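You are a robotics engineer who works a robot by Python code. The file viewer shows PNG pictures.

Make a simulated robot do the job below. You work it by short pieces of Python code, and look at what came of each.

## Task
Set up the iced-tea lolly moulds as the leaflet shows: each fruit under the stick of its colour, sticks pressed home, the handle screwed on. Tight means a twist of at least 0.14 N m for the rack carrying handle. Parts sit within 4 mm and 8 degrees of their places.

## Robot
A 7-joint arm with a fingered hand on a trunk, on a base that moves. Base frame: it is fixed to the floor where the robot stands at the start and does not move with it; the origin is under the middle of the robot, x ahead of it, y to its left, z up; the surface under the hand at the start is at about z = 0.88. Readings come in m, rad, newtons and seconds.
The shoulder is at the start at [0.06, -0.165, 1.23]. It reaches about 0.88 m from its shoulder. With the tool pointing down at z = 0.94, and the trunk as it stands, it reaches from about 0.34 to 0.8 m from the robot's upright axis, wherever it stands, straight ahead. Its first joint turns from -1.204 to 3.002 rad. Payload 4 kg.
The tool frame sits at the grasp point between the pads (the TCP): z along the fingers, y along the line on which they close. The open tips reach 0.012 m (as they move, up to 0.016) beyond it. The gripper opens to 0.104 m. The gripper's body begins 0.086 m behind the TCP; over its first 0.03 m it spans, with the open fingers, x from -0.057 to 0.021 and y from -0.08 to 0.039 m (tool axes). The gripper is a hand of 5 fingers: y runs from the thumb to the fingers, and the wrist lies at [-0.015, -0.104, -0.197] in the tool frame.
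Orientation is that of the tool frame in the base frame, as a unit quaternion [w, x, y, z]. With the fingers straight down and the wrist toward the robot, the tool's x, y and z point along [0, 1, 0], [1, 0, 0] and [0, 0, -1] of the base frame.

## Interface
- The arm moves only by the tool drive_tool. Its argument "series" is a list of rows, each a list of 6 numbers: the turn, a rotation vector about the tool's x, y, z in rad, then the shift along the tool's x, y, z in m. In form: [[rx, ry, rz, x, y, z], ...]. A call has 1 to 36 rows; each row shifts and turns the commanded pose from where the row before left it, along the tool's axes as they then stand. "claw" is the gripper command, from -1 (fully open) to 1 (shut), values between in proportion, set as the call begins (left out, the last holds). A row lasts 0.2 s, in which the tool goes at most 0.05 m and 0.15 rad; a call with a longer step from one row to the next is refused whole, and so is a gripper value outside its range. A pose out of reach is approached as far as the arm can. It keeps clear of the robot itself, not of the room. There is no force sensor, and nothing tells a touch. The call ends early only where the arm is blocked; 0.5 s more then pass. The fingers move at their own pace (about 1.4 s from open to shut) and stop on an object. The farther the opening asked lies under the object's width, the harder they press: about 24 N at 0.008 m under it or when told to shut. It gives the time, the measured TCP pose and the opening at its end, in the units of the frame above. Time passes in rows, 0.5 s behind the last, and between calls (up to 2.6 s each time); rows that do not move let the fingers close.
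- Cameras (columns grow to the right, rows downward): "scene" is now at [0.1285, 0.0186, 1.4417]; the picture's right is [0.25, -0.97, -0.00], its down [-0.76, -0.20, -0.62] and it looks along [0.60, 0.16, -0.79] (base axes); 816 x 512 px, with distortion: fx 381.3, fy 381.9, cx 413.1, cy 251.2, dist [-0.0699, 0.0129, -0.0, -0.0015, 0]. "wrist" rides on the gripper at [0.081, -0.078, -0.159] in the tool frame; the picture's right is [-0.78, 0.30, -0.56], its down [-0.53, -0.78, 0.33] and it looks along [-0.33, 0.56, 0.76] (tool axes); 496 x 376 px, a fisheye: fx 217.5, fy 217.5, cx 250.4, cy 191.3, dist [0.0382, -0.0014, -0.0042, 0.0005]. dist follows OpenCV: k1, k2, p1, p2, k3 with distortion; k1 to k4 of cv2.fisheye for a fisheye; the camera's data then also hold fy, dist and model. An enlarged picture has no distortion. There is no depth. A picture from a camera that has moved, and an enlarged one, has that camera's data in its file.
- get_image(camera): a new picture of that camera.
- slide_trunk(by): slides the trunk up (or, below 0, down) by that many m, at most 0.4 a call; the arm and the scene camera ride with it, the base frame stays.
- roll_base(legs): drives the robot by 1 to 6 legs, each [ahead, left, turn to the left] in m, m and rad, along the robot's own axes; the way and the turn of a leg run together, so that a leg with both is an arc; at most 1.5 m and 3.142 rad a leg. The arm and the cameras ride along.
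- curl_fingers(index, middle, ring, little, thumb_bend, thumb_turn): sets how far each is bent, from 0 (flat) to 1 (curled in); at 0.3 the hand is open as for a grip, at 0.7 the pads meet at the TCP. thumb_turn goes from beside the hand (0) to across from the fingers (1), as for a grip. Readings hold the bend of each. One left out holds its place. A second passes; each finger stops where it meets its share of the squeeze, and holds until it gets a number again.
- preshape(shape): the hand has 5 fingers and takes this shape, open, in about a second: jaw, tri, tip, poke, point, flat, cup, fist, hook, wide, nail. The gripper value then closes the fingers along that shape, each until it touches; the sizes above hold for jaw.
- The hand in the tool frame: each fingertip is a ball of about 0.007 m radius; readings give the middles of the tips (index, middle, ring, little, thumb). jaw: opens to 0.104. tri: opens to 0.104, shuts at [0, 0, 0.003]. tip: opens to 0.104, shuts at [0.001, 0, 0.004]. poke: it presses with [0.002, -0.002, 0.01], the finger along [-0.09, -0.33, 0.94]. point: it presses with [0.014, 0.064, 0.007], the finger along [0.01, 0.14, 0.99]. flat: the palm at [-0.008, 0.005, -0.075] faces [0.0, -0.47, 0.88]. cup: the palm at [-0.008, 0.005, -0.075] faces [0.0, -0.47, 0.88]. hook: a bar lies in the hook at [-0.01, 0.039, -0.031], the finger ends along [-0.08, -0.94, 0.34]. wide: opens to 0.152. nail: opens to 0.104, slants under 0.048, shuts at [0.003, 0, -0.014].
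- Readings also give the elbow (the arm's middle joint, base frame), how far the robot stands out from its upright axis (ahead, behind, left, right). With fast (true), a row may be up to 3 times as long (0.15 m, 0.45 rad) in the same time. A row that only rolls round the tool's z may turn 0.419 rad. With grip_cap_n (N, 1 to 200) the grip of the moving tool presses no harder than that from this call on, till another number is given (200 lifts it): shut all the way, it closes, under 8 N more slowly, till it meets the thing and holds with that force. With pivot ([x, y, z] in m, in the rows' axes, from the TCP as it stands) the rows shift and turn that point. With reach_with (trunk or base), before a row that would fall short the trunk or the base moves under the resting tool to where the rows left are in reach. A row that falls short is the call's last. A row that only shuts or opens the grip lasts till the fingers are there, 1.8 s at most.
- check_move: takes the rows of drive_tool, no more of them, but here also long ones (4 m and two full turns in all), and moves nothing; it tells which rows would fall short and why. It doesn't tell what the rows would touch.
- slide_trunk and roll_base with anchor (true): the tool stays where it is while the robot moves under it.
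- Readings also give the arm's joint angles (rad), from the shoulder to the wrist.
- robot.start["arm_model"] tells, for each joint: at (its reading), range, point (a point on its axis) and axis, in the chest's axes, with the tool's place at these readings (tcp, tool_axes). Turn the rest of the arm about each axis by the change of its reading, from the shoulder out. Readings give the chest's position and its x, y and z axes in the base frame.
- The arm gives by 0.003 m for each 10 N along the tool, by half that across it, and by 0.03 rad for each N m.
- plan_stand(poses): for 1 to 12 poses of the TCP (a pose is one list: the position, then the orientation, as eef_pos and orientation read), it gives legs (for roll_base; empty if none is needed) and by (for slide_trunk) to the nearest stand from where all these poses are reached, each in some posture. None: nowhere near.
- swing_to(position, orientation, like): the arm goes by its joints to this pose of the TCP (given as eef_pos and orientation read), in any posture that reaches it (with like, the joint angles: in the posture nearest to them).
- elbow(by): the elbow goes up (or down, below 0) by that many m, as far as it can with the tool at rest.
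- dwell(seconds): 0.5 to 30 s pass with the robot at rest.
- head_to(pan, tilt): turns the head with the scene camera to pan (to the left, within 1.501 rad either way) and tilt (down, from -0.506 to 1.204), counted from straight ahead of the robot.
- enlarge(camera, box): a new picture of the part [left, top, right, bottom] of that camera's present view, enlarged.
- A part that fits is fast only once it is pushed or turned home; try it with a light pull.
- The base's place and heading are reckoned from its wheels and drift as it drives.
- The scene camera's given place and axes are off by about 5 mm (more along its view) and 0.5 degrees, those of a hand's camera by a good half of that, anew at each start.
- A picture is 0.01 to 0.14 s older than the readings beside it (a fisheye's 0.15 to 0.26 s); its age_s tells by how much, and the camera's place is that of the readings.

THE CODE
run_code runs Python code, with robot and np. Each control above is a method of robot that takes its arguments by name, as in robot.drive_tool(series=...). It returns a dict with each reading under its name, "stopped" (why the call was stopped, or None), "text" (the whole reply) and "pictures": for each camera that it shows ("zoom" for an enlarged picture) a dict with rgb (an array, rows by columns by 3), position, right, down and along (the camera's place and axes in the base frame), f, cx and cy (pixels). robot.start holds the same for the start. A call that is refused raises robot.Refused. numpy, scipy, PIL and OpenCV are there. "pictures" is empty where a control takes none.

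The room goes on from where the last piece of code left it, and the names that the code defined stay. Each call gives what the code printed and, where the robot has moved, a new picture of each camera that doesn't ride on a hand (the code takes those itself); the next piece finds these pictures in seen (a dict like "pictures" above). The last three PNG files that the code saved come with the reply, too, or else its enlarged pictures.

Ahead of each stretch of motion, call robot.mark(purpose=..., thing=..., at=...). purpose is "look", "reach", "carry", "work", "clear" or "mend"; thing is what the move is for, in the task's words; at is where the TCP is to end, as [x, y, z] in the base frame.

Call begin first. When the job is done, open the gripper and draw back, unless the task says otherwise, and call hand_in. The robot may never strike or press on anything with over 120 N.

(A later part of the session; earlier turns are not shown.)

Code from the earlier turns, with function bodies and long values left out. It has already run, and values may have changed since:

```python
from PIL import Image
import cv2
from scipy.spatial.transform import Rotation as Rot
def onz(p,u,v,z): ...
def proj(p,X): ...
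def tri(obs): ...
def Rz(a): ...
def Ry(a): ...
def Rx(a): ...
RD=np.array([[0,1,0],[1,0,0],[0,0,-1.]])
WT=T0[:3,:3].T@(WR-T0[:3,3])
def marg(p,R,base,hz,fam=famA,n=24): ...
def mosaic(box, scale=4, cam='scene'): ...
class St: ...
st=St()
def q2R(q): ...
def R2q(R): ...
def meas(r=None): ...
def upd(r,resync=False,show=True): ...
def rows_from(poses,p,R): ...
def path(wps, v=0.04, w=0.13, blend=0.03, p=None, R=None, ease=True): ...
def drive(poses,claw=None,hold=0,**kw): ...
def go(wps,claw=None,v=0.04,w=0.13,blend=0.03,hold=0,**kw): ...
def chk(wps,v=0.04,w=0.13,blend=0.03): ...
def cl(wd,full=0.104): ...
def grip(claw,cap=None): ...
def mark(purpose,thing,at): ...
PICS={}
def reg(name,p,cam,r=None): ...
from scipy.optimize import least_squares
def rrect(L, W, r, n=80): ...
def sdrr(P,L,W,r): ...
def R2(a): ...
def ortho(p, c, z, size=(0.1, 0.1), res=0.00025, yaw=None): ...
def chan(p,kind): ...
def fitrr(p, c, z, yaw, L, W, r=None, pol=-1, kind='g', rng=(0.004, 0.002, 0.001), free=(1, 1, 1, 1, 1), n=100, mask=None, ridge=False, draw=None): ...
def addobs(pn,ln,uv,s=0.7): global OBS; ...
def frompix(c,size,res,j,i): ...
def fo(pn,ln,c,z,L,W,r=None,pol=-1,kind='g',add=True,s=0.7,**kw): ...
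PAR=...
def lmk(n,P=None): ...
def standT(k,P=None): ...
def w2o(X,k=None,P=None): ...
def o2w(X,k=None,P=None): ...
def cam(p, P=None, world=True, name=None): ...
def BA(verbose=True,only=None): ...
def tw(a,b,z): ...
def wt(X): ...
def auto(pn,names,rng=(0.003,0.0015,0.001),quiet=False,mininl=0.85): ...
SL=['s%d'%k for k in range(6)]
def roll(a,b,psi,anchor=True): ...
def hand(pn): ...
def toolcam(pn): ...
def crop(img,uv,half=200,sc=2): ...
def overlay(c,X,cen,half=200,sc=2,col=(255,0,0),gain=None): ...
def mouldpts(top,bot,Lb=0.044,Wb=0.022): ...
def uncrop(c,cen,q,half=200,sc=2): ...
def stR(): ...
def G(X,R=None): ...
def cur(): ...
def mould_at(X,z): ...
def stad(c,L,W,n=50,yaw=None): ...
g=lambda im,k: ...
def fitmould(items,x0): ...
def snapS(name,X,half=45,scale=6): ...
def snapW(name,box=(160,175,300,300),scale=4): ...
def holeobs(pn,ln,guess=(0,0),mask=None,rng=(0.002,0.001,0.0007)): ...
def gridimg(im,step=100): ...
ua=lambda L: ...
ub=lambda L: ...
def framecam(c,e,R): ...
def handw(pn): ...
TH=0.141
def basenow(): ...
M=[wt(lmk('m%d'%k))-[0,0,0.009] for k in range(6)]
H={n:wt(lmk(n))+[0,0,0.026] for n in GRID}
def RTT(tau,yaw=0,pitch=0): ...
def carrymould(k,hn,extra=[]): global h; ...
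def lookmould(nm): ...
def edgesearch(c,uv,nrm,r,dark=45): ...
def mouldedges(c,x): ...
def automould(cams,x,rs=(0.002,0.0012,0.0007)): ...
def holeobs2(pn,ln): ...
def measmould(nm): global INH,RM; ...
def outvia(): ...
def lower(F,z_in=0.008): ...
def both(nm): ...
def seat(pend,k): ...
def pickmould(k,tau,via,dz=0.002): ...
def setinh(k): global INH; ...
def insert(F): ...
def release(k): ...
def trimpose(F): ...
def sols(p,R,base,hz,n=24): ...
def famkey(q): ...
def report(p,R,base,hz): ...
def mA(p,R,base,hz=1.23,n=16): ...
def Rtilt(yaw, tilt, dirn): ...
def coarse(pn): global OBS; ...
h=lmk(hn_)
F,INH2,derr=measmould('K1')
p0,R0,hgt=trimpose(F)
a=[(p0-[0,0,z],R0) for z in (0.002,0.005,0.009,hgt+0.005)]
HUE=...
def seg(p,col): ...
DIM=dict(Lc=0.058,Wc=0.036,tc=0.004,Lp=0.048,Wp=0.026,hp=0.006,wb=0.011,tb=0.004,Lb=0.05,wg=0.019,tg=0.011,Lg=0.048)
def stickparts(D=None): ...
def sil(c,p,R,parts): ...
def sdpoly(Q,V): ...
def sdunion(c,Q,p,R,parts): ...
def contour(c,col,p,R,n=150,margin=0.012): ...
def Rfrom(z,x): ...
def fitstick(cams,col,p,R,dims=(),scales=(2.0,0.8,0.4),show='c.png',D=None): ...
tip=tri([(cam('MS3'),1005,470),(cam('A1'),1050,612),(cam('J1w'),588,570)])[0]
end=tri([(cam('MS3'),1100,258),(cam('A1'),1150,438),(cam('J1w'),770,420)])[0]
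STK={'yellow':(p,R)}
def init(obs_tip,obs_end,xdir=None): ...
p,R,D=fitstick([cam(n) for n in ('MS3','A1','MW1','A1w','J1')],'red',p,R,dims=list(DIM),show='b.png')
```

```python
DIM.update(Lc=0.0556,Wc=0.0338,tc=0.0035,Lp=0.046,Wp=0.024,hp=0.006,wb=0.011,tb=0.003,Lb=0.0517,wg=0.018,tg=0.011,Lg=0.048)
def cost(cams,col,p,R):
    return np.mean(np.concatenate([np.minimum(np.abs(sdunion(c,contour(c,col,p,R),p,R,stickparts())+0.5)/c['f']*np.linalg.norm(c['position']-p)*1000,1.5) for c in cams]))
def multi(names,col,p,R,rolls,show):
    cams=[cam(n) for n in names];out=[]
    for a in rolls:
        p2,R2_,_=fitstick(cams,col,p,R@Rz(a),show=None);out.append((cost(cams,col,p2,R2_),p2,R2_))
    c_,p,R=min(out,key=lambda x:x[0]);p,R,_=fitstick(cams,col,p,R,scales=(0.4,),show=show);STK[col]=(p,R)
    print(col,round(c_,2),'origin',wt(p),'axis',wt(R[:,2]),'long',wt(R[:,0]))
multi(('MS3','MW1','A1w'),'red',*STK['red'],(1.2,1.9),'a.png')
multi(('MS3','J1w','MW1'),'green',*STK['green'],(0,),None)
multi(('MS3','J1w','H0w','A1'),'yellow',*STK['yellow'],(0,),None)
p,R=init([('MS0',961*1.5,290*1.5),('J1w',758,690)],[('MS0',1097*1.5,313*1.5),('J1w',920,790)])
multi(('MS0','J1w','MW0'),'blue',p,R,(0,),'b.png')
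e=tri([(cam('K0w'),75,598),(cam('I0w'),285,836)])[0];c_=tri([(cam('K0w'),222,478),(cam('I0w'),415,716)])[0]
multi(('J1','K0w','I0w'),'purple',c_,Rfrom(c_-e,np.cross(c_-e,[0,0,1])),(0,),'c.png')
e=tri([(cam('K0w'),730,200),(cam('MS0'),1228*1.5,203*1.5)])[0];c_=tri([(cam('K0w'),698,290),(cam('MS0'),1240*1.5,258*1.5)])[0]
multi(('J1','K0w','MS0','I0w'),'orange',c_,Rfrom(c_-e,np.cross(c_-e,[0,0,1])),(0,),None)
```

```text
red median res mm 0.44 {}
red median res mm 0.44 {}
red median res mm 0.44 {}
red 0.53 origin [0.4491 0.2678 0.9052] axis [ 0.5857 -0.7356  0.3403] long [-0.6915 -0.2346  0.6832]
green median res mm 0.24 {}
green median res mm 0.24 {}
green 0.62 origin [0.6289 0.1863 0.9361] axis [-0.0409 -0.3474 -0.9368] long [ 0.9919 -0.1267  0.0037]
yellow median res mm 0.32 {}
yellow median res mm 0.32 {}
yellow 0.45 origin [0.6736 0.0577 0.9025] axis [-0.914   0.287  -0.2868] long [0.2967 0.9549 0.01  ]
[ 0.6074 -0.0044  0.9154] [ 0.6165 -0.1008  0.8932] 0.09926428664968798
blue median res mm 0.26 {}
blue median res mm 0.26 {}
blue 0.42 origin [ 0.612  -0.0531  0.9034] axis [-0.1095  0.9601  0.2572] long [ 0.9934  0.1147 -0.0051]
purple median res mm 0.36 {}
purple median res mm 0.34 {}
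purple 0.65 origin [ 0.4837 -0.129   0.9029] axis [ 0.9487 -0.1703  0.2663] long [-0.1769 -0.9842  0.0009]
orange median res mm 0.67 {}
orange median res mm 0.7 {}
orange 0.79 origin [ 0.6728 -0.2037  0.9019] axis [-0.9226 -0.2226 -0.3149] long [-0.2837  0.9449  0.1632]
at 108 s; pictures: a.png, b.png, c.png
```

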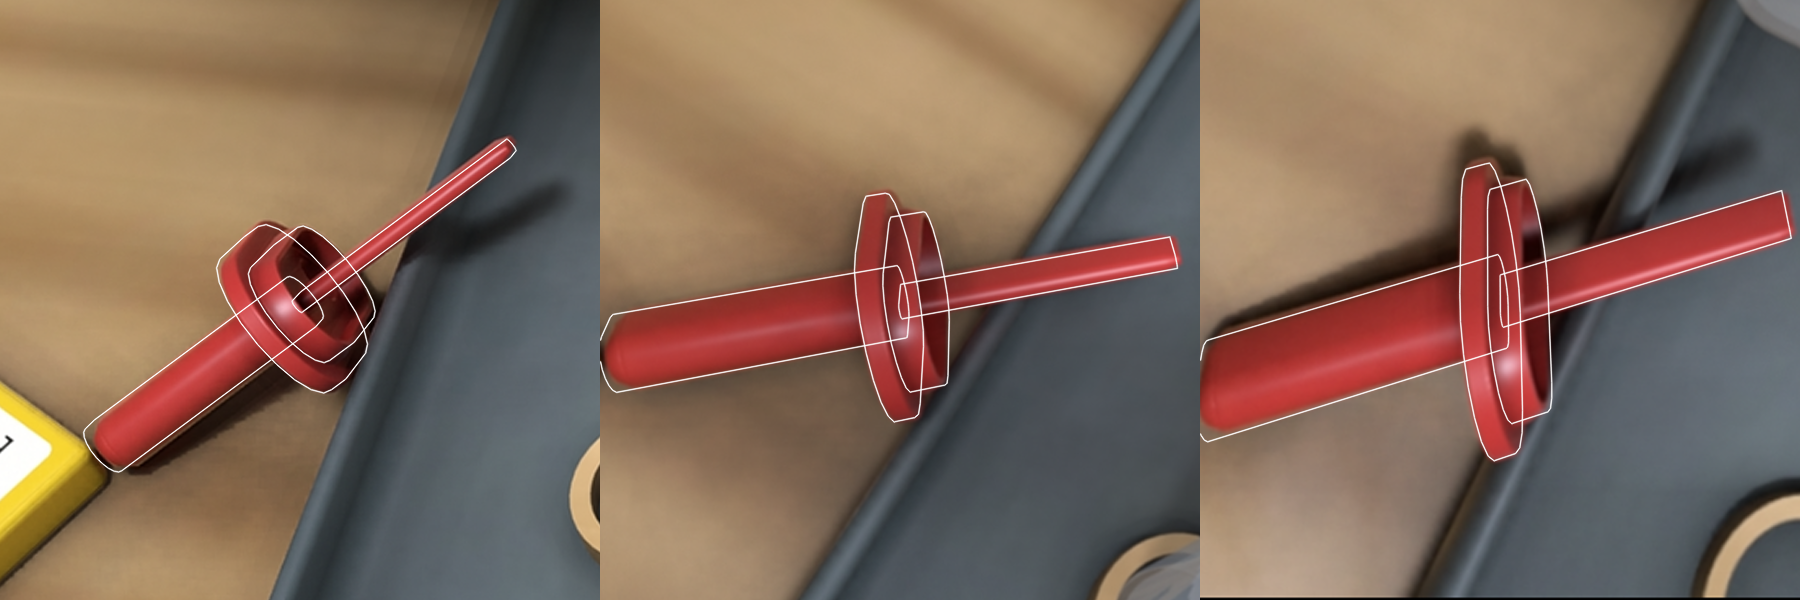

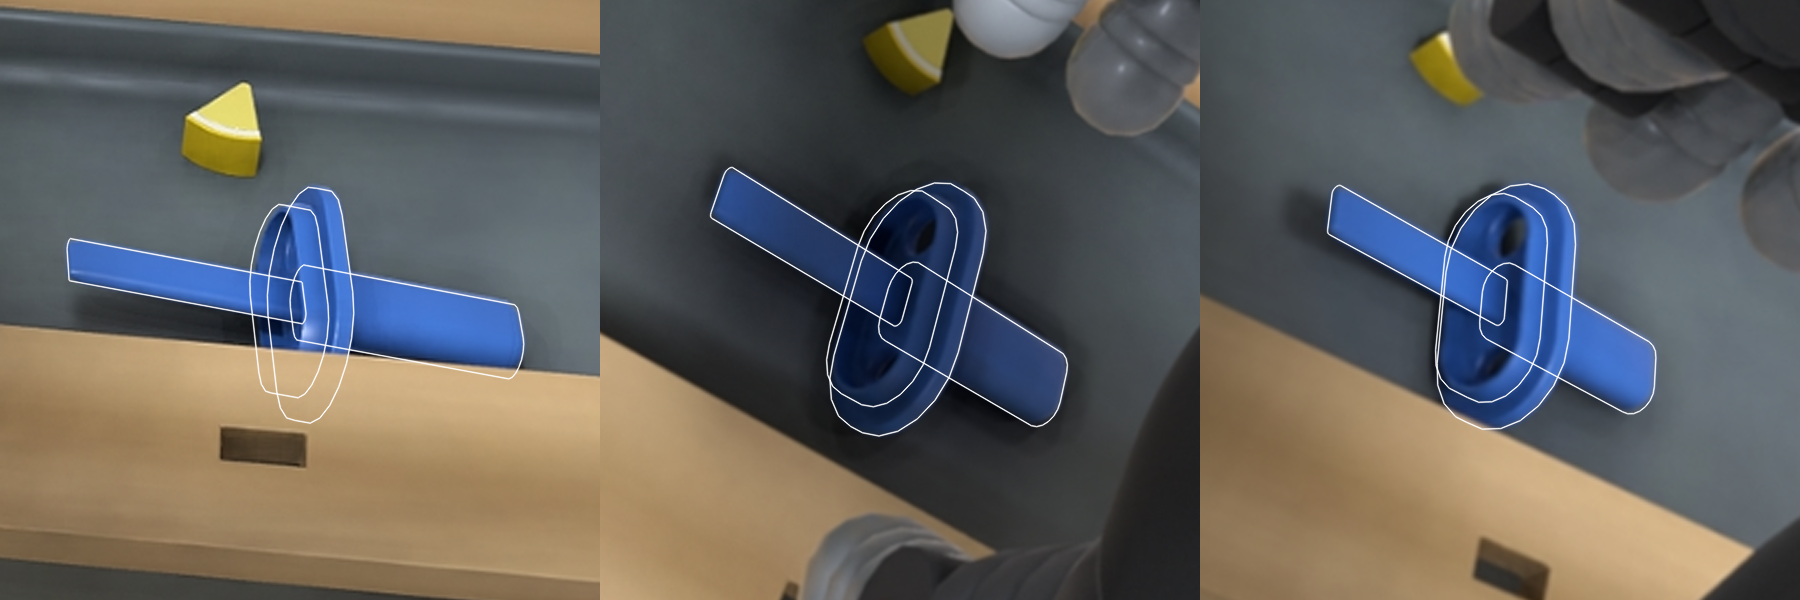

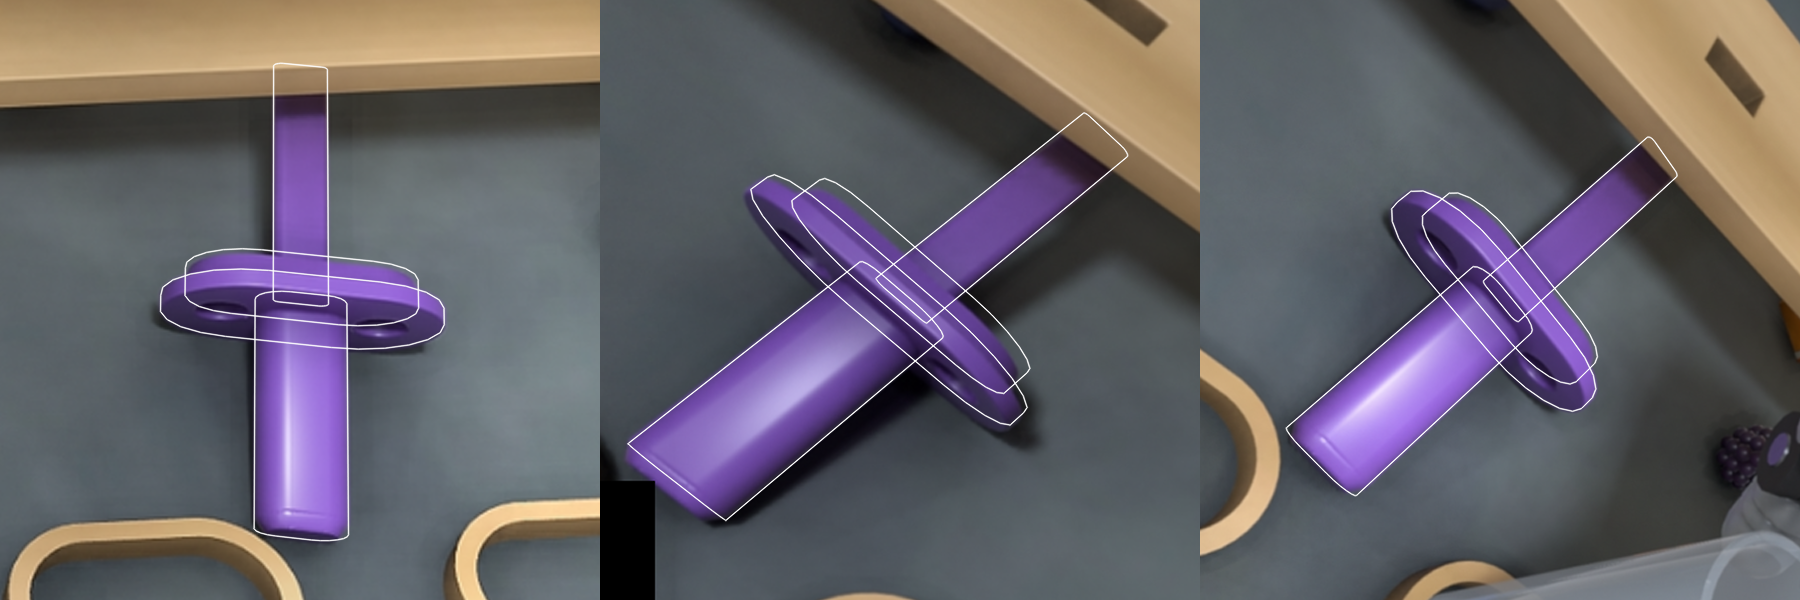

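```python
for n,obs in dict(iDIP=[('A1w',720,724),('A1',727,280)],iPIP=[('A1w',788,652),('A1',750,206)],tIP=[('A1w',678,988),('A1',736,388)]).items():
    print(n,tri([(toolcam(o[0]),o[1],o[2]) for o in obs]))
K3=reg('K3',mosaic([190,130,330,240],6),'scene')
ims=[]
for n in ('MS3','B3','E1','K1','C2','A1'):
    c=toolcam(n);px=c['f']/np.linalg.norm(c['position']);half=int(0.07*px);im,fm=crop(c['rgb'],proj(c,[-0.015,0,-0.045])[0],half,300/half);im=cv2.resize(im,(600,600))
    ims.append((255*(im/255.)**0.6).astype('uint8'));PICS[n]['_half']=half;print(n,c['position']/np.linalg.norm(c['position']))
Image.fromarray(gridimg(np.vstack([np.hstack(ims[:3]),np.hstack(ims[3:])]))).save('a.png')
```

```text
iDIP (array([ 0.0146,  0.0281, -0.0075]), [0.0008647770170888465, 0.0008647770170888295])
iPIP (array([ 0.0172,  0.0353, -0.0319]), [0.0004239692937438175, 0.0004239692937438268])
tIP (array([ 0.0083, -0.0303, -0.0166]), [5.793405340558031e-05, 5.793405340559591e-05])
MS3 [-0.4713 -0.643  -0.6037]
B3 [-0.1709 -0.8365 -0.5207]
E1 [ 0.0188 -0.7854 -0.6187]
K1 [-0.3318 -0.7279 -0.6   ]
C2 [-0.1867 -0.7906 -0.5832]
A1 [ 0.1775 -0.748  -0.6396]
at 108 s; pictures: a.png
```

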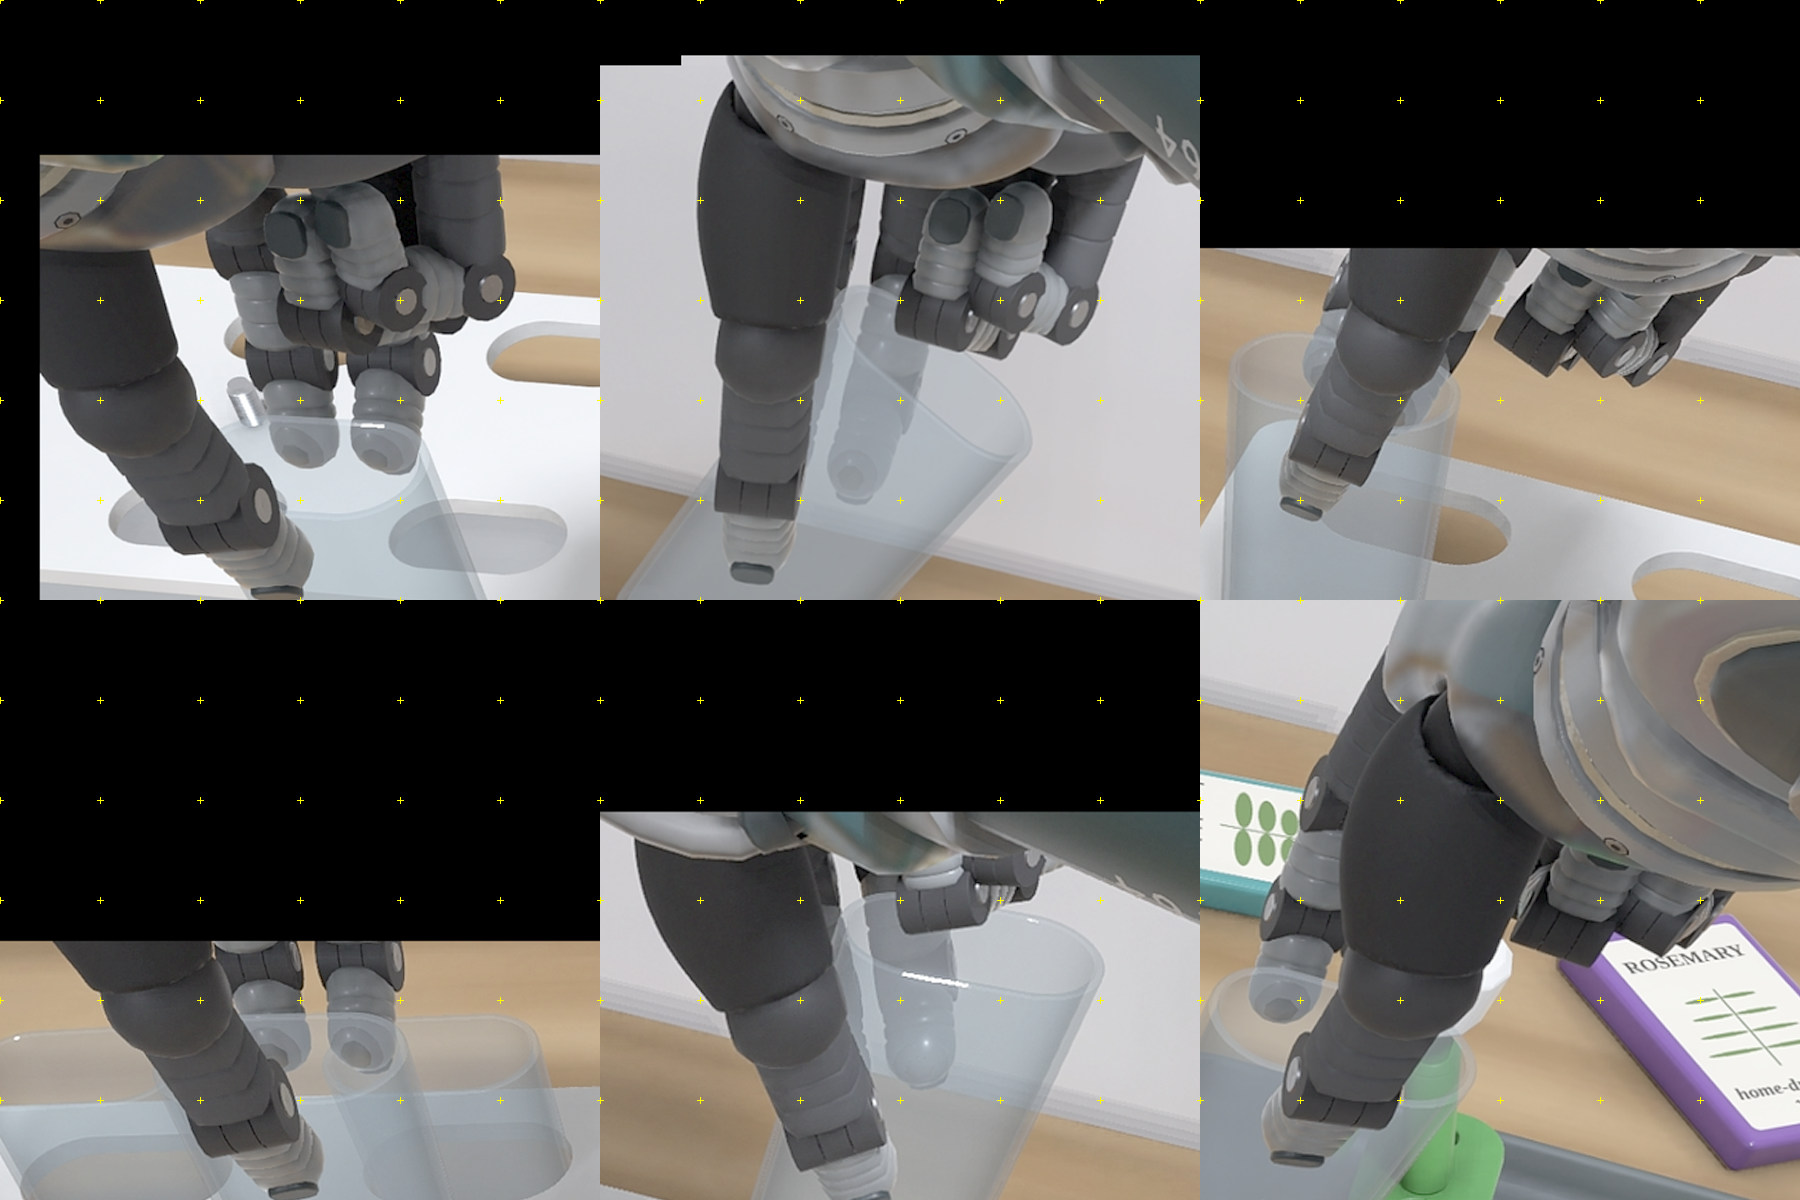

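```python
def uc(n,u,v):
    c=toolcam(n);half=PICS[n]['_half'];q=uncrop(c,[-0.015,0,-0.045],(u,v),half,300/half);return (c,*q)
for n,obs in dict(lDIP=[('MS3',405,301),('B3',427,301),('E1',428,359)],lPIP=[('MS3',491,287),('B3',478,313),('E1',462,357)],rDIP=[('MS3',365,325),('B3',371,327)],tMCP=[('MS3',130,400),('B3',170,350),('E1',192,348),('A1',212,385),('K1',167,398)],tBase=[('B3',180,190),('A1',240,210),('C2',135,260)],tnail=[('MS3',277,592),('B3',152,573),('E1',101,512),('A1',97,558),('K1',293,590)]).items():
    X,e=tri([uc(*o) for o in obs]);print(n,X,np.round(e,4))
```

```text
lDIP [-0.0427 -0.0099 -0.0555] [0.0006 0.0008 0.0004]
lPIP [-0.0506  0.0085 -0.046 ] [0.0007 0.0005 0.001 ]
rDIP [-0.0316 -0.0077 -0.0468] [0.0001 0.0001]
tMCP [ 0.0009 -0.0384 -0.0508] [0.0006 0.0015 0.0008 0.0007 0.0009]
tBase [ 0.0079 -0.0217 -0.0758] [0.0013 0.0006 0.0007]
tnail [-0.0006 -0.0263  0.008 ] [0.0013 0.0029 0.0006 0.0008 0.0011]
at 108 s; pictures: none, as the robot has not moved
```

```python
def sheet(names,X,size=0.022,px_out=440,name='a.png',draw=None,gam=1.0):
    ims=[]
    for n in names:
        c=cam(n);px=c['f']/((X-c['position'])@c['along']);half=int(size*px);im,fm=crop(c['rgb'],proj(c,X)[0],half,px_out/2/half);im=cv2.resize(im,(px_out,px_out))
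        im=(255*(im/255.)**gam).astype('uint8')
        if draw is not None: draw(im,c,fm)
        ims.append(im);PICS[n]['_crop']=(X.copy(),half,px_out/2/half)
    return np.hstack(ims)
def ucs(n,u,v):
    X,half,sc=PICS[n]['_crop'];c=cam(n);return (c,*uncrop(c,X,(u,v),half,sc))
K4=reg('K4',robot.enlarge(camera='scene',box=[555,165,691,250])['pictures']['zoom'],'scene')
r1=sheet(('MS3','A1','J1w','I0w'),tw(0.6693,-0.0356,0.893));r2=sheet(('MS0','J1','K0w','K4'),tw(0.6546,-0.3476,0.893))
Image.fromarray(gridimg(np.vstack([r1,r2]))).save('a.png')
```

```text
at 108 s; pictures: a.png
```

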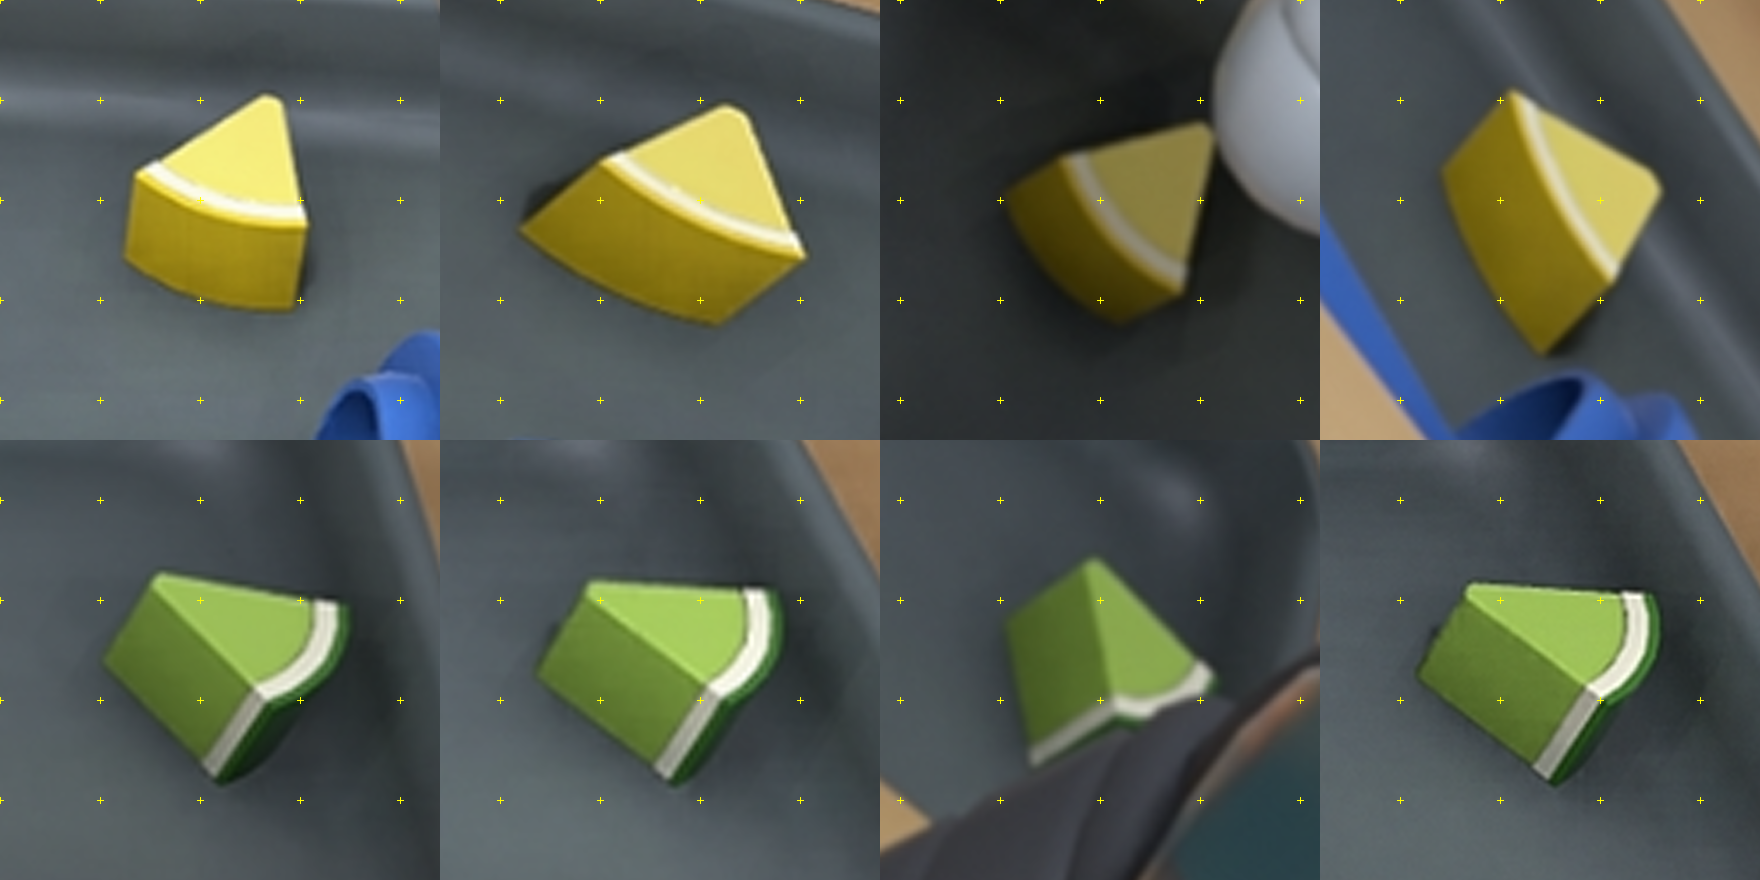

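```python
def T3(*obs):
    X,e=tri([ucs(*o) for o in obs]);return wt(X),round(max(e)*1000,1)
print('lemon apex',T3(('MS3',272,97),('A1',735-440,108),('J1w',1208-880,126),('I0w',1655-1320,178)))
print('lemon left',T3(('MS3',136,174),('A1',602-440,160),('J1w',1060-880,157),('I0w',1511-1320,91)))
print('lemon right',T3(('MS3',308,225),('A1',806-440,257),('J1w',1183-880,293),('I0w',1612-1320,283)))
print('lemon right low',T3(('MS3',293,308),('A1',718-440,325),('J1w',1120-880,324),('I0w',1542-1320,356)))
print('lime apex',T3(('MS0',157,578-440),('J1',590-440,585-440),('K0w',1092-880,559-440)))
print('lime front',T3(('MS0',270,706-440),('J1',720-440,705-440),('K0w',1117-880,718-440)))
print('lime back',T3(('MS0',346,605-440),('J1',778-440,592-440),('K0w',1218-880,683-440)))
print('lime front low',wt(onz(*ucs('J1',674-440,787-440),0.886)),'apex low',wt(onz(*ucs('J1',536-440,675-440),0.886)))
Image.fromarray(gridimg(np.hstack([ortho(cam('J1'),tw(0.52,-0.04,0),0.886,(0.9,0.55),0.0005,TH)]))).save('a.png')
Image.fromarray(gridimg(np.hstack([ortho(cam('J1'),tw(0.52,-0.04,0),0.898,(0.9,0.55),0.0005,TH)]))).save('b.png')
```

```text
lemon apex (array([ 0.6817, -0.0394,  0.8987]), 0.3)
lemon left (array([ 0.6693, -0.0266,  0.8987]), 0.2)
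lemon right (array([ 0.6641, -0.0436,  0.8988]), 0.2)
lemon right low (array([ 0.6641, -0.0435,  0.8871]), 0.2)
lime apex (array([ 0.6614, -0.3411,  0.8968]), 0.4)
lime front (array([ 0.6469, -0.3494,  0.8951]), 0.1)
lime back (array([ 0.6602, -0.3595,  0.8963]), 0.5)
lime front low [ 0.6445 -0.348   0.886 ] apex low [ 0.66   -0.3403  0.886 ]
at 108 s; pictures: a.png, b.png
```

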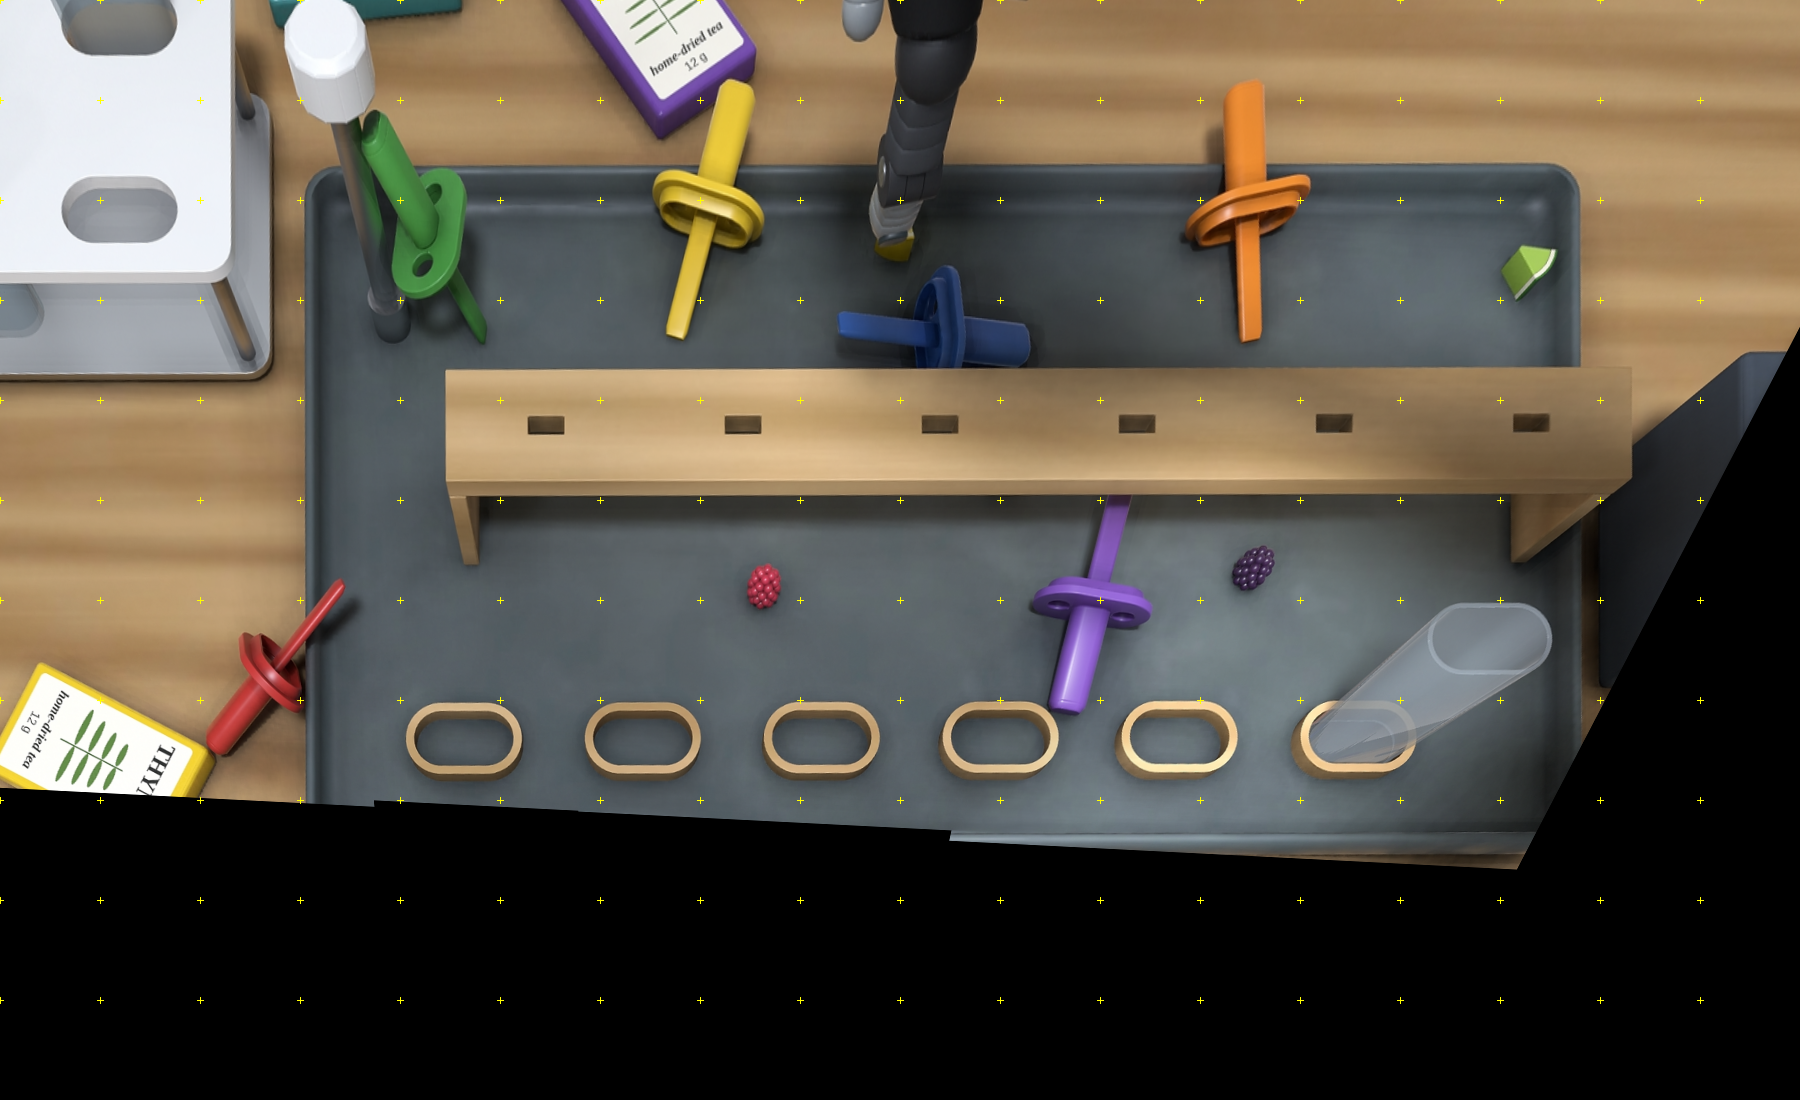

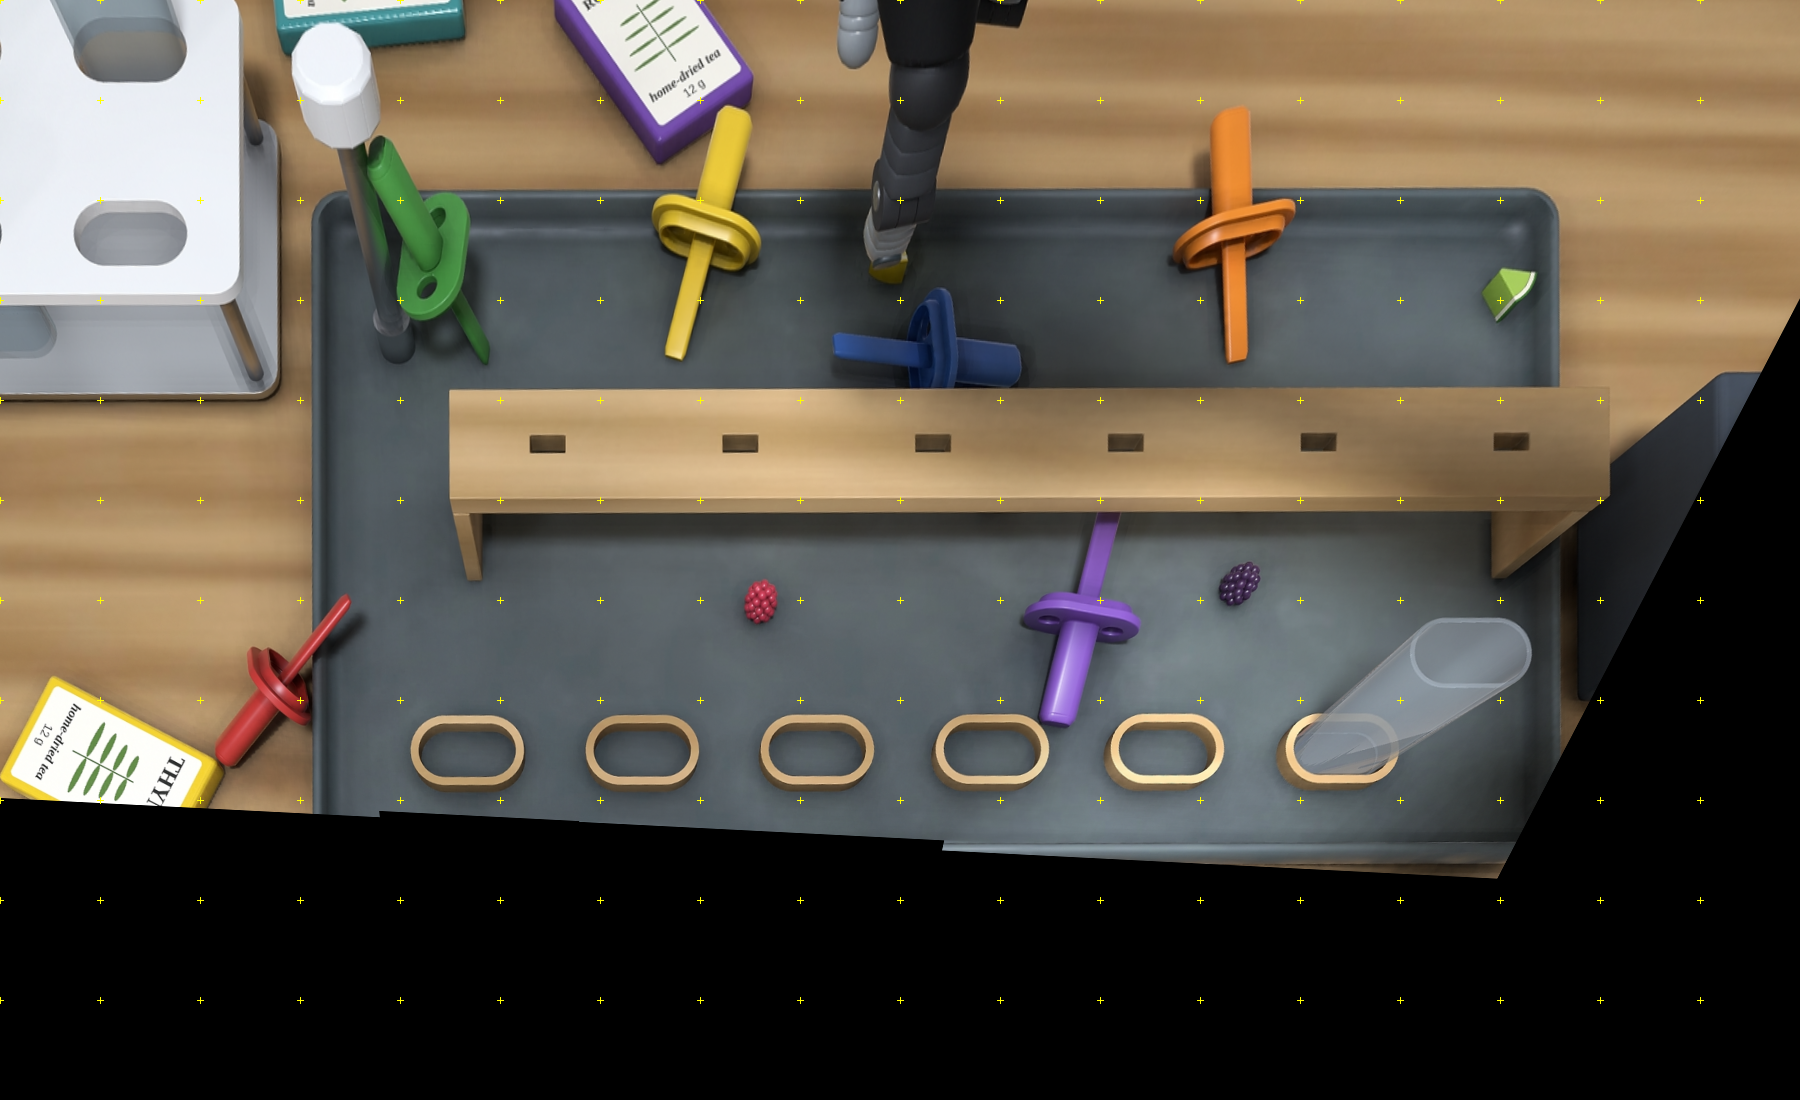

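```python
FLOOR=0.887;TABLE=0.884
def chain(pts,n=3):
    out=[]
    for a,b in zip(pts[:-1],pts[1:]):
        for t in np.linspace(0,1,n,endpoint=False): out.append(np.array(a)*(1-t)+np.array(b)*t)
    return out+[np.array(pts[-1])]
def handspheres(shape,w):
    yt=w/2+0.007;yb=-(w/2+0.008);S={}
    def finger(xt,xm): return chain([(xt,yt,0.004,.007),(xt+(xm-xt)*.15,yt+0.010,-0.0085,.008),(xt+(xm-xt)*.5,0.035+0.55*(yt-0.017),-0.033,.0085),(xm,0.024,-0.078,.0115)])
    S['index']=finger(0.0085 if shape=='tri' else 0.001,0.012)
    S['middle']=finger(-0.0085,-0.009) if shape=='tri' else chain([(-0.01,-0.006,-0.055,.007),(-0.009,-0.003,-0.037,.008),(-0.009,0.021,-0.033,.0085),(-0.009,0.024,-0.078,.011)])
    S['thumb']=chain([(0,yb,0.003,.008),(0,-0.030+0.85*(yb+0.0226),-0.0166,.0095),(0.001,-0.038+0.45*(yb+0.0226),-0.051,.0115),(0.004,-0.03+0.2*(yb+0.0226),-0.075,.018),(0.004,-0.025,-0.1,.018)])
    S['ring']=chain([(-0.025,-0.007,-0.057,.007),(-0.025,-0.004,-0.041,.008),(-0.028,0.018,-0.037,.0085),(-0.029,0.02,-0.08,.011)])
    S['little']=chain([(-0.036,-0.008,-0.063,.007),(-0.038,-0.007,-0.05,.0075),(-0.045,0.01,-0.045,.008),(-0.048,0.012,-0.085,.01)])
    S['palm']=[np.array(x) for x in [(-0.04,0.01,-0.095,.018),(-0.015,0.015,-0.095,.02),(0.005,0.012,-0.095,.018),(-0.03,-0.025,-0.115,.028),(0,-0.025,-0.115,.026),(-0.015,-0.06,-0.14,.04),(*WT,.06)]]
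    S['camera']=chain([(0.084,-0.085,-0.172,.023),(0.02,-0.07,-0.15,.01)],4)
    names=[k for k in S for _ in S[k]];return np.array([x for k in S for x in S[k]]),np.array(names)
def sdbox(P,lo,hi):
    lo=np.array(lo);hi=np.array(hi);q=np.abs(P-(lo+hi)/2)-(hi-lo)/2;return np.linalg.norm(np.maximum(q,0),axis=1)+np.minimum(q.max(1),0)
def ext(d2,z,z0,z1):
    q=np.c_[d2,np.abs(z-(z0+z1)/2)-(z1-z0)/2];return np.linalg.norm(np.maximum(q,0),axis=1)+np.minimum(q.max(1),0)
def sdstick(P,p,R):
    L=(P-p)@R;D=DIM
    return np.min([ext(sdrr(L[:,:2],a,b,b/2),L[:,2],z0,z1) for a,b,z0,z1 in [(D['Lc'],D['Wc'],-D['tc'],0),(D['Lp'],D['Wp'],0,D['hp']),(D['wb'],D['tb'],0,D['Lb']),(D['wg'],D['tg'],-D['Lg'],0)]],0)
RW=Rz(TH)
def stkT(col): p,R=STK[col];return wt(p),RW.T@R
def sdboard(P,foot,top,along,length=0.4):
    e1=np.array(top)-foot;L=np.linalg.norm(e1);R=Rfrom(along,e1);return sdbox((P-foot)@R,(0,-0.005,0),(L,0.005,length))
HP=np.array([0.6295,0.2135]);HANDLE=[True]
FRUIT=dict(rasp=np.array([0.4974,0.0293,0.8938]),orange=np.array([0.558,-0.217,0.893]),lemon=np.array([0.671,-0.0365,0.893]),lime=np.array([0.655,-0.350,0.893]),blue=np.array([0.556,-0.090,0.894]),black=np.array([0.5067,-0.2121,0.8935]))
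def obstacles(P):
    O={}
    tray=sdrr(P[:,:2]-[0.529,-0.0578],0.342,0.6235,0.014)
    O['floor']=np.minimum(P[:,2]-TABLE,ext(tray,P[:,2],0.8,FLOOR))
    O['rim']=ext(np.abs(tray+0.003)-0.003,P[:,2],0.88,0.898)
    O['stand']=np.min([sdbox(P,(0.512,-0.352,0.934),(0.562,0.178,0.9445)),sdbox(P,(0.512,0.17,0.88),(0.562,0.178,0.94)),sdbox(P,(0.512,-0.352,0.88),(0.562,-0.344,0.94))],0)
    O['rings']=np.min([ext(sdrr(P[:,:2]-m[:2],0.035,0.057,0.0175),P[:,2],0.88,0.896) for m in M],0)
    for c in STK: O[c+' stick']=sdstick(P,*stkT(c))
    if HANDLE[0]:
        r=np.linalg.norm(P[:,:2]-HP,axis=1);O['handle']=np.minimum(ext(r-0.009,P[:,2],0.88,1.0),ext(r-0.018,P[:,2],0.996,1.016))
    rc=wt(np.r_[PAR['rack'][:2],0])[:2]
    O['rack']=np.minimum(ext(sdrr(P[:,:2]-rc,0.141,0.27,0.012),P[:,2],0.88,0.9427),ext(np.linalg.norm(P[:,:2]-rc,axis=1)-0.003,P[:,2],0.9,0.956))
    for n in H: O['mould '+n]=ext(sdrr(P[:,:2]-H[n][:2],0.03,0.052,0.015),P[:,2],0.9,0.978)
    O['leaflet2']=np.minimum(sdboard(P,np.array([0.354,0.525,0.884]),[0.506,0.526,1.145],[0,1,0]),sdbox(P,(0.42,0.6,0.88),(0.56,0.9,1.05)))
    O['leaflet1']=sdboard(P,np.array([0.6,0.626,0.884]),[0.75,0.59,1.142],[0.22,0.975,0])
    O['printer']=sdbox(P,(0.43,-0.52,0.88),(0.6,-0.385,0.975))
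    O['thyme']=sdbox((P-[0.42,0.352,0])@Rz(-0.47),(-0.031,-0.046,0.88),(0.031,0.046,0.9))
    O['rosemary']=sdbox((P-[0.775,0.083,0])@Rz(0.6),(-0.046,-0.031,0.88),(0.046,0.031,0.9))
    O['mint']=sdbox(P,(0.765,0.175,0.88),(0.83,0.275,0.9))
    O['wall']=0.93-P[:,0]
    for n in FRUIT: O[n+' fruit']=np.linalg.norm(P-FRUIT[n],axis=1)-0.009
    return O
def clear(p,R,shape,w,ignore=(),extra=None,top=3):
    S,N=handspheres(shape,w)
    if extra is not None: S=np.vstack([S,extra]);N=np.r_[N,['held']*len(extra)]
    P=S[:,:3]@R.T+p;out=[]
    for k,d in obstacles(P).items():
        if k in ignore: continue
        d=d-S[:,3]
        if k=='floor' and 'tipfloor' in ignore: d=np.where((S[:,2]>-0.012)&(N!='held'),1,d)
        i=d.argmin();out.append((round(float(d[i])*1000,1),k,str(N[i])))
    return sorted(out)[:top]
print('handle top',tri([(cam('MS3'),594,172),(cam('MW1'),803,198),(cam('MW0'),340,248)]),wt(tri([(cam('MS3'),594,172),(cam('MW1'),803,198),(cam('MW0'),340,248)])[0]))
def pinchR(yaw,tilt,roll=0): return Rz(yaw)@RD@Ry(tilt)@Rx(roll)   # tilt>0: the index side rises
def pinchp(c,R,dz=0.0): return np.array([c[0],c[1],FLOOR+0.0083+dz])-R@[0.0005,-0.0005,0.0035]
print(pinchR(0,0.5)[:,0])
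for n,yaws in [('rasp',(-120,-105,-90,-75,-60)),('orange',(60,75,90,105,120)),('blue',(60,75,90,105,120)),('black',(-120,-105,-90,-75,-60))]:
    res=[]
    for y in yaws:
        for t in range(5,50,5):
            R=pinchR(np.radians(y),np.radians(t));p=pinchp(FRUIT[n],R);res.append((clear(p,R,'tip',0.028,ignore=(n+' fruit','tipfloor'),top=2),y,t))
    res.sort(key=lambda r:-r[0][0][0]);print(n)
    for r in res[:5]: print('  ',r)
```

```text
handle top (array([0.5968, 0.3008, 1.0138]), [0.0013934093951075352, 0.0010039466353286039, 0.0012238480706713484]) [0.6331 0.2139 1.0138]
[0.     0.8776 0.4794]
rasp
   ([(16.0, 'rings', 'little'), (16.3, 'stand', 'index')], -90, 25)
   ([(13.1, 'stand', 'index'), (17.5, 'floor', 'thumb')], -90, 20)
   ([(12.5, 'rings', 'little'), (14.4, 'stand', 'thumb')], -105, 30)
   ([(11.7, 'stand', 'thumb'), (16.8, 'floor', 'thumb')], -105, 25)
   ([(10.6, 'rings', 'little'), (16.0, 'floor', 'thumb')], -90, 30)
orange
   ([(6.9, 'orange stick', 'little'), (7.9, 'stand', 'index')], 90, 40)
   ([(4.7, 'stand', 'index'), (12.5, 'orange stick', 'little')], 90, 35)
   ([(4.0, 'stand', 'thumb'), (8.2, 'floor', 'little')], 75, 40)
   ([(2.4, 'floor', 'little'), (3.9, 'orange stick', 'little')], 75, 45)
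   ([(2.4, 'floor', 'little'), (2.7, 'stand', 'index')], 105, 45)
blue
   ([(-0.3, 'stand', 'index'), (1.2, 'blue stick', 'ring')], 90, 30)
   ([(-0.9, 'blue stick', 'little'), (2.9, 'stand', 'index')], 90, 35)
   ([(-1.4, 'stand', 'thumb'), (3.3, 'blue stick', 'ring')], 75, 35)
   ([(-2.0, 'blue stick', 'little'), (2.1, 'stand', 'thumb')], 75, 40)
   ([(-3.0, 'stand', 'thumb'), (-1.4, 'blue stick', 'index')], 60, 45)
black
   ([(13.5, 'stand', 'index'), (13.9, 'floor', 'little')], -90, 35)
   ([(10.3, 'stand', 'index'), (16.0, 'floor', 'thumb')], -90, 30)
   ([(8.2, 'floor', 'little'), (10.8, 'rings', 'little')], -90, 40)
   ([(8.0, 'rings', 'little'), (9.4, 'stand', 'thumb')], -105, 35)
   ([(7.1, 'stand', 'index'), (16.8, 'floor', 'thumb')], -90, 25)
at 108 s; pictures: none, as the robot has not moved
```

```python
HP=np.array([0.631,0.2135])
def GT(p,R): return (w2o(tw(*p)),stR()@RW@R)
def curT():
    e,R=cur();return wt(e),RW.T@R
def toT(p,R): return wt(o2w(p)),RW.T@stR().T@R
def vet(wps,shape,w,ignore=(),extra=None,v=0.04,wr=0.13,blend=0.03,skip=0,arm=True):
    P=path(wps,v,wr,blend);cs=[(clear(*toT(p,R),shape,w,ignore,extra,1)[0],i) for i,(p,R) in enumerate(P) if i>=skip]
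    print(len(P),'rows; least clearances',sorted(cs)[:3])
    if arm:
        rows=rows_from(P,st.p,st.R)
        if len(rows)>36:
            k=int(np.ceil(len(P)/36));rows=rows_from(P[::-1][::k][::-1],st.p,st.R)
        t=robot.check_move(series=rows)['text'];print(t.split('fingertips')[0]);return 'every row is in reach' in t
Rr=pinchR(np.radians(-90),np.radians(20));pr=pinchp(FRUIT['rasp'],Rr)
print(mA(pr,Rr,basenow()))
e,R=curT();mark('reach','raspberry',GT(pr,Rr)[0])
go([GT(e+[0,0,0.05],R)],v=0.03)
r=upd(robot.preshape(shape='tip'));print(r['bend'],r['fingertips'])
wps=[GT((0.53,0.26,1.04),pinchR(-0.4,0.1)),GT((0.48,0.06,0.98),Rr),GT(pr-0.025*Rr[:,2],Rr)]
ok=vet(wps,'tip',0.06,ignore=('tipfloor',))
```

```text
(0.24, array([ 1.637 ,  0.6418, -2.1633,  2.0659, -1.9505,  1.7698,  0.3472]))
t 109.4 pos [0.5897 0.3996 1.0195] err mm [ 0.9  2.2 -0.9] rot [-0.001  0.003 -0.001] w 0.0518 q [1.496, 0.251, -1.513, 1.384, -2.283, 1.506, -1.709]  
t 110.3 pos [0.5896 0.3995 1.0199] err mm [ 0.8  2.1 -0.5] rot [-0.001  0.003 -0.001] w 0.0994 q [1.497, 0.251, -1.513, 1.386, -2.283, 1.508, -1.709]  
[0.32, 0.91, 0.95, 0.96, 0.3, 0.97] [[0.0011, 0.055, 0.0033], [-0.0086, -0.0035, -0.0427], [-0.0252, -0.0067, -0.0558], [-0.0371, -0.0083, -0.0618], [0.0002, -0.0588, 0.0015]]
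16 rows; least clearances [((17.4, 'stand', 'index'), 14), ((17.4, 'stand', 'index'), 15), ((26.6, 'stand', 'index'), 13)]
every row is in reach
at 110 s; pictures: scene
```

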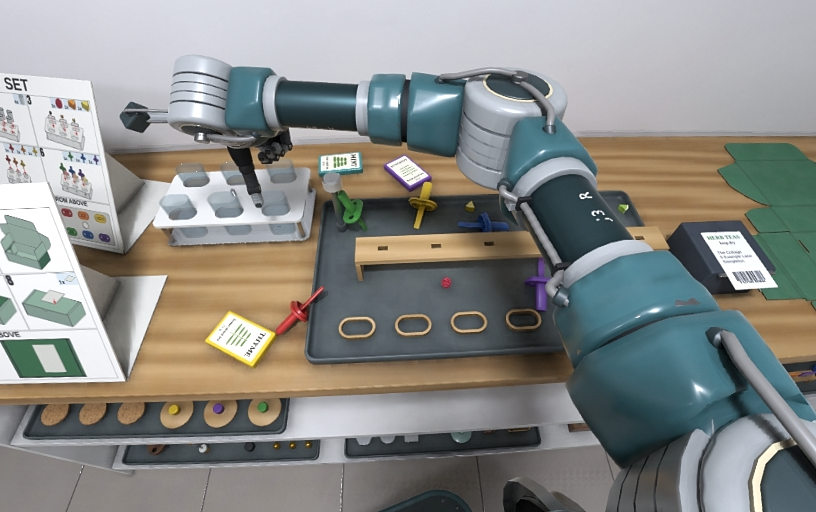

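```python
go(wps,claw=cl(0.03),blend=0.025);print(st.r['fingertips'],st.r['bend'])
def lookfruit(nm,X,wbox=(190,180,300,290)):
    a=snapS(nm,X+[0,0,0.02],half=42);b=snapW(nm+'w',wbox);return a,b
a,b=lookfruit('L1',tw(*FRUIT['rasp']))
print(auto('L1',SL,quiet=True))
def drawtips(im,c,fm,pn=None):
    e,R=hand(pn) if pn else (o2w(meas()[0]),stR().T@meas()[1])
    for i in (0,4):
        X=e+R@np.array(st.r['fingertips'][i]);q=fm(proj(c,X)[0]);r_=np.linalg.norm(fm(proj(c,X+c['right']*0.007)[0])-q);cv2.circle(im,(int(q[0]),int(q[1])),int(r_),(255,255,0),1)
def drawpt(X,r=0.0075):
    def d(im,c,fm):
        drawtips(im,c,fm);q=fm(proj(c,X)[0]);r_=np.linalg.norm(fm(proj(c,X+c['right']*r)[0])-q);cv2.circle(im,(int(q[0]),int(q[1])),int(r_),(0,255,0),1)
    return d
X=tw(*FRUIT['rasp']);Image.fromarray(sheet(('L1','L1w'),X+[0,0,0.012],0.04,800,draw=drawpt(X))).save('a.png')
```

```text
t 114.2 pos [0.4745 0.0868 0.9207] err mm [-3.4 -0.4 -1.2] rot [-0.002  0.004  0.003] w 0.0295 q [1.754, 0.616, -2.227, 2.161, -1.857, 1.752, 0.415]  
[[0.0004, 0.0221, 0.0043], [-0.008, -0.0039, -0.047], [-0.0247, -0.0068, -0.055], [-0.036, -0.0077, -0.0617], [0.0004, -0.0232, 0.0025]] [0.58, 0.93, 0.95, 0.96, 0.59, 1.0]
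['s2']
at 114 s; pictures: scene, a.png
```

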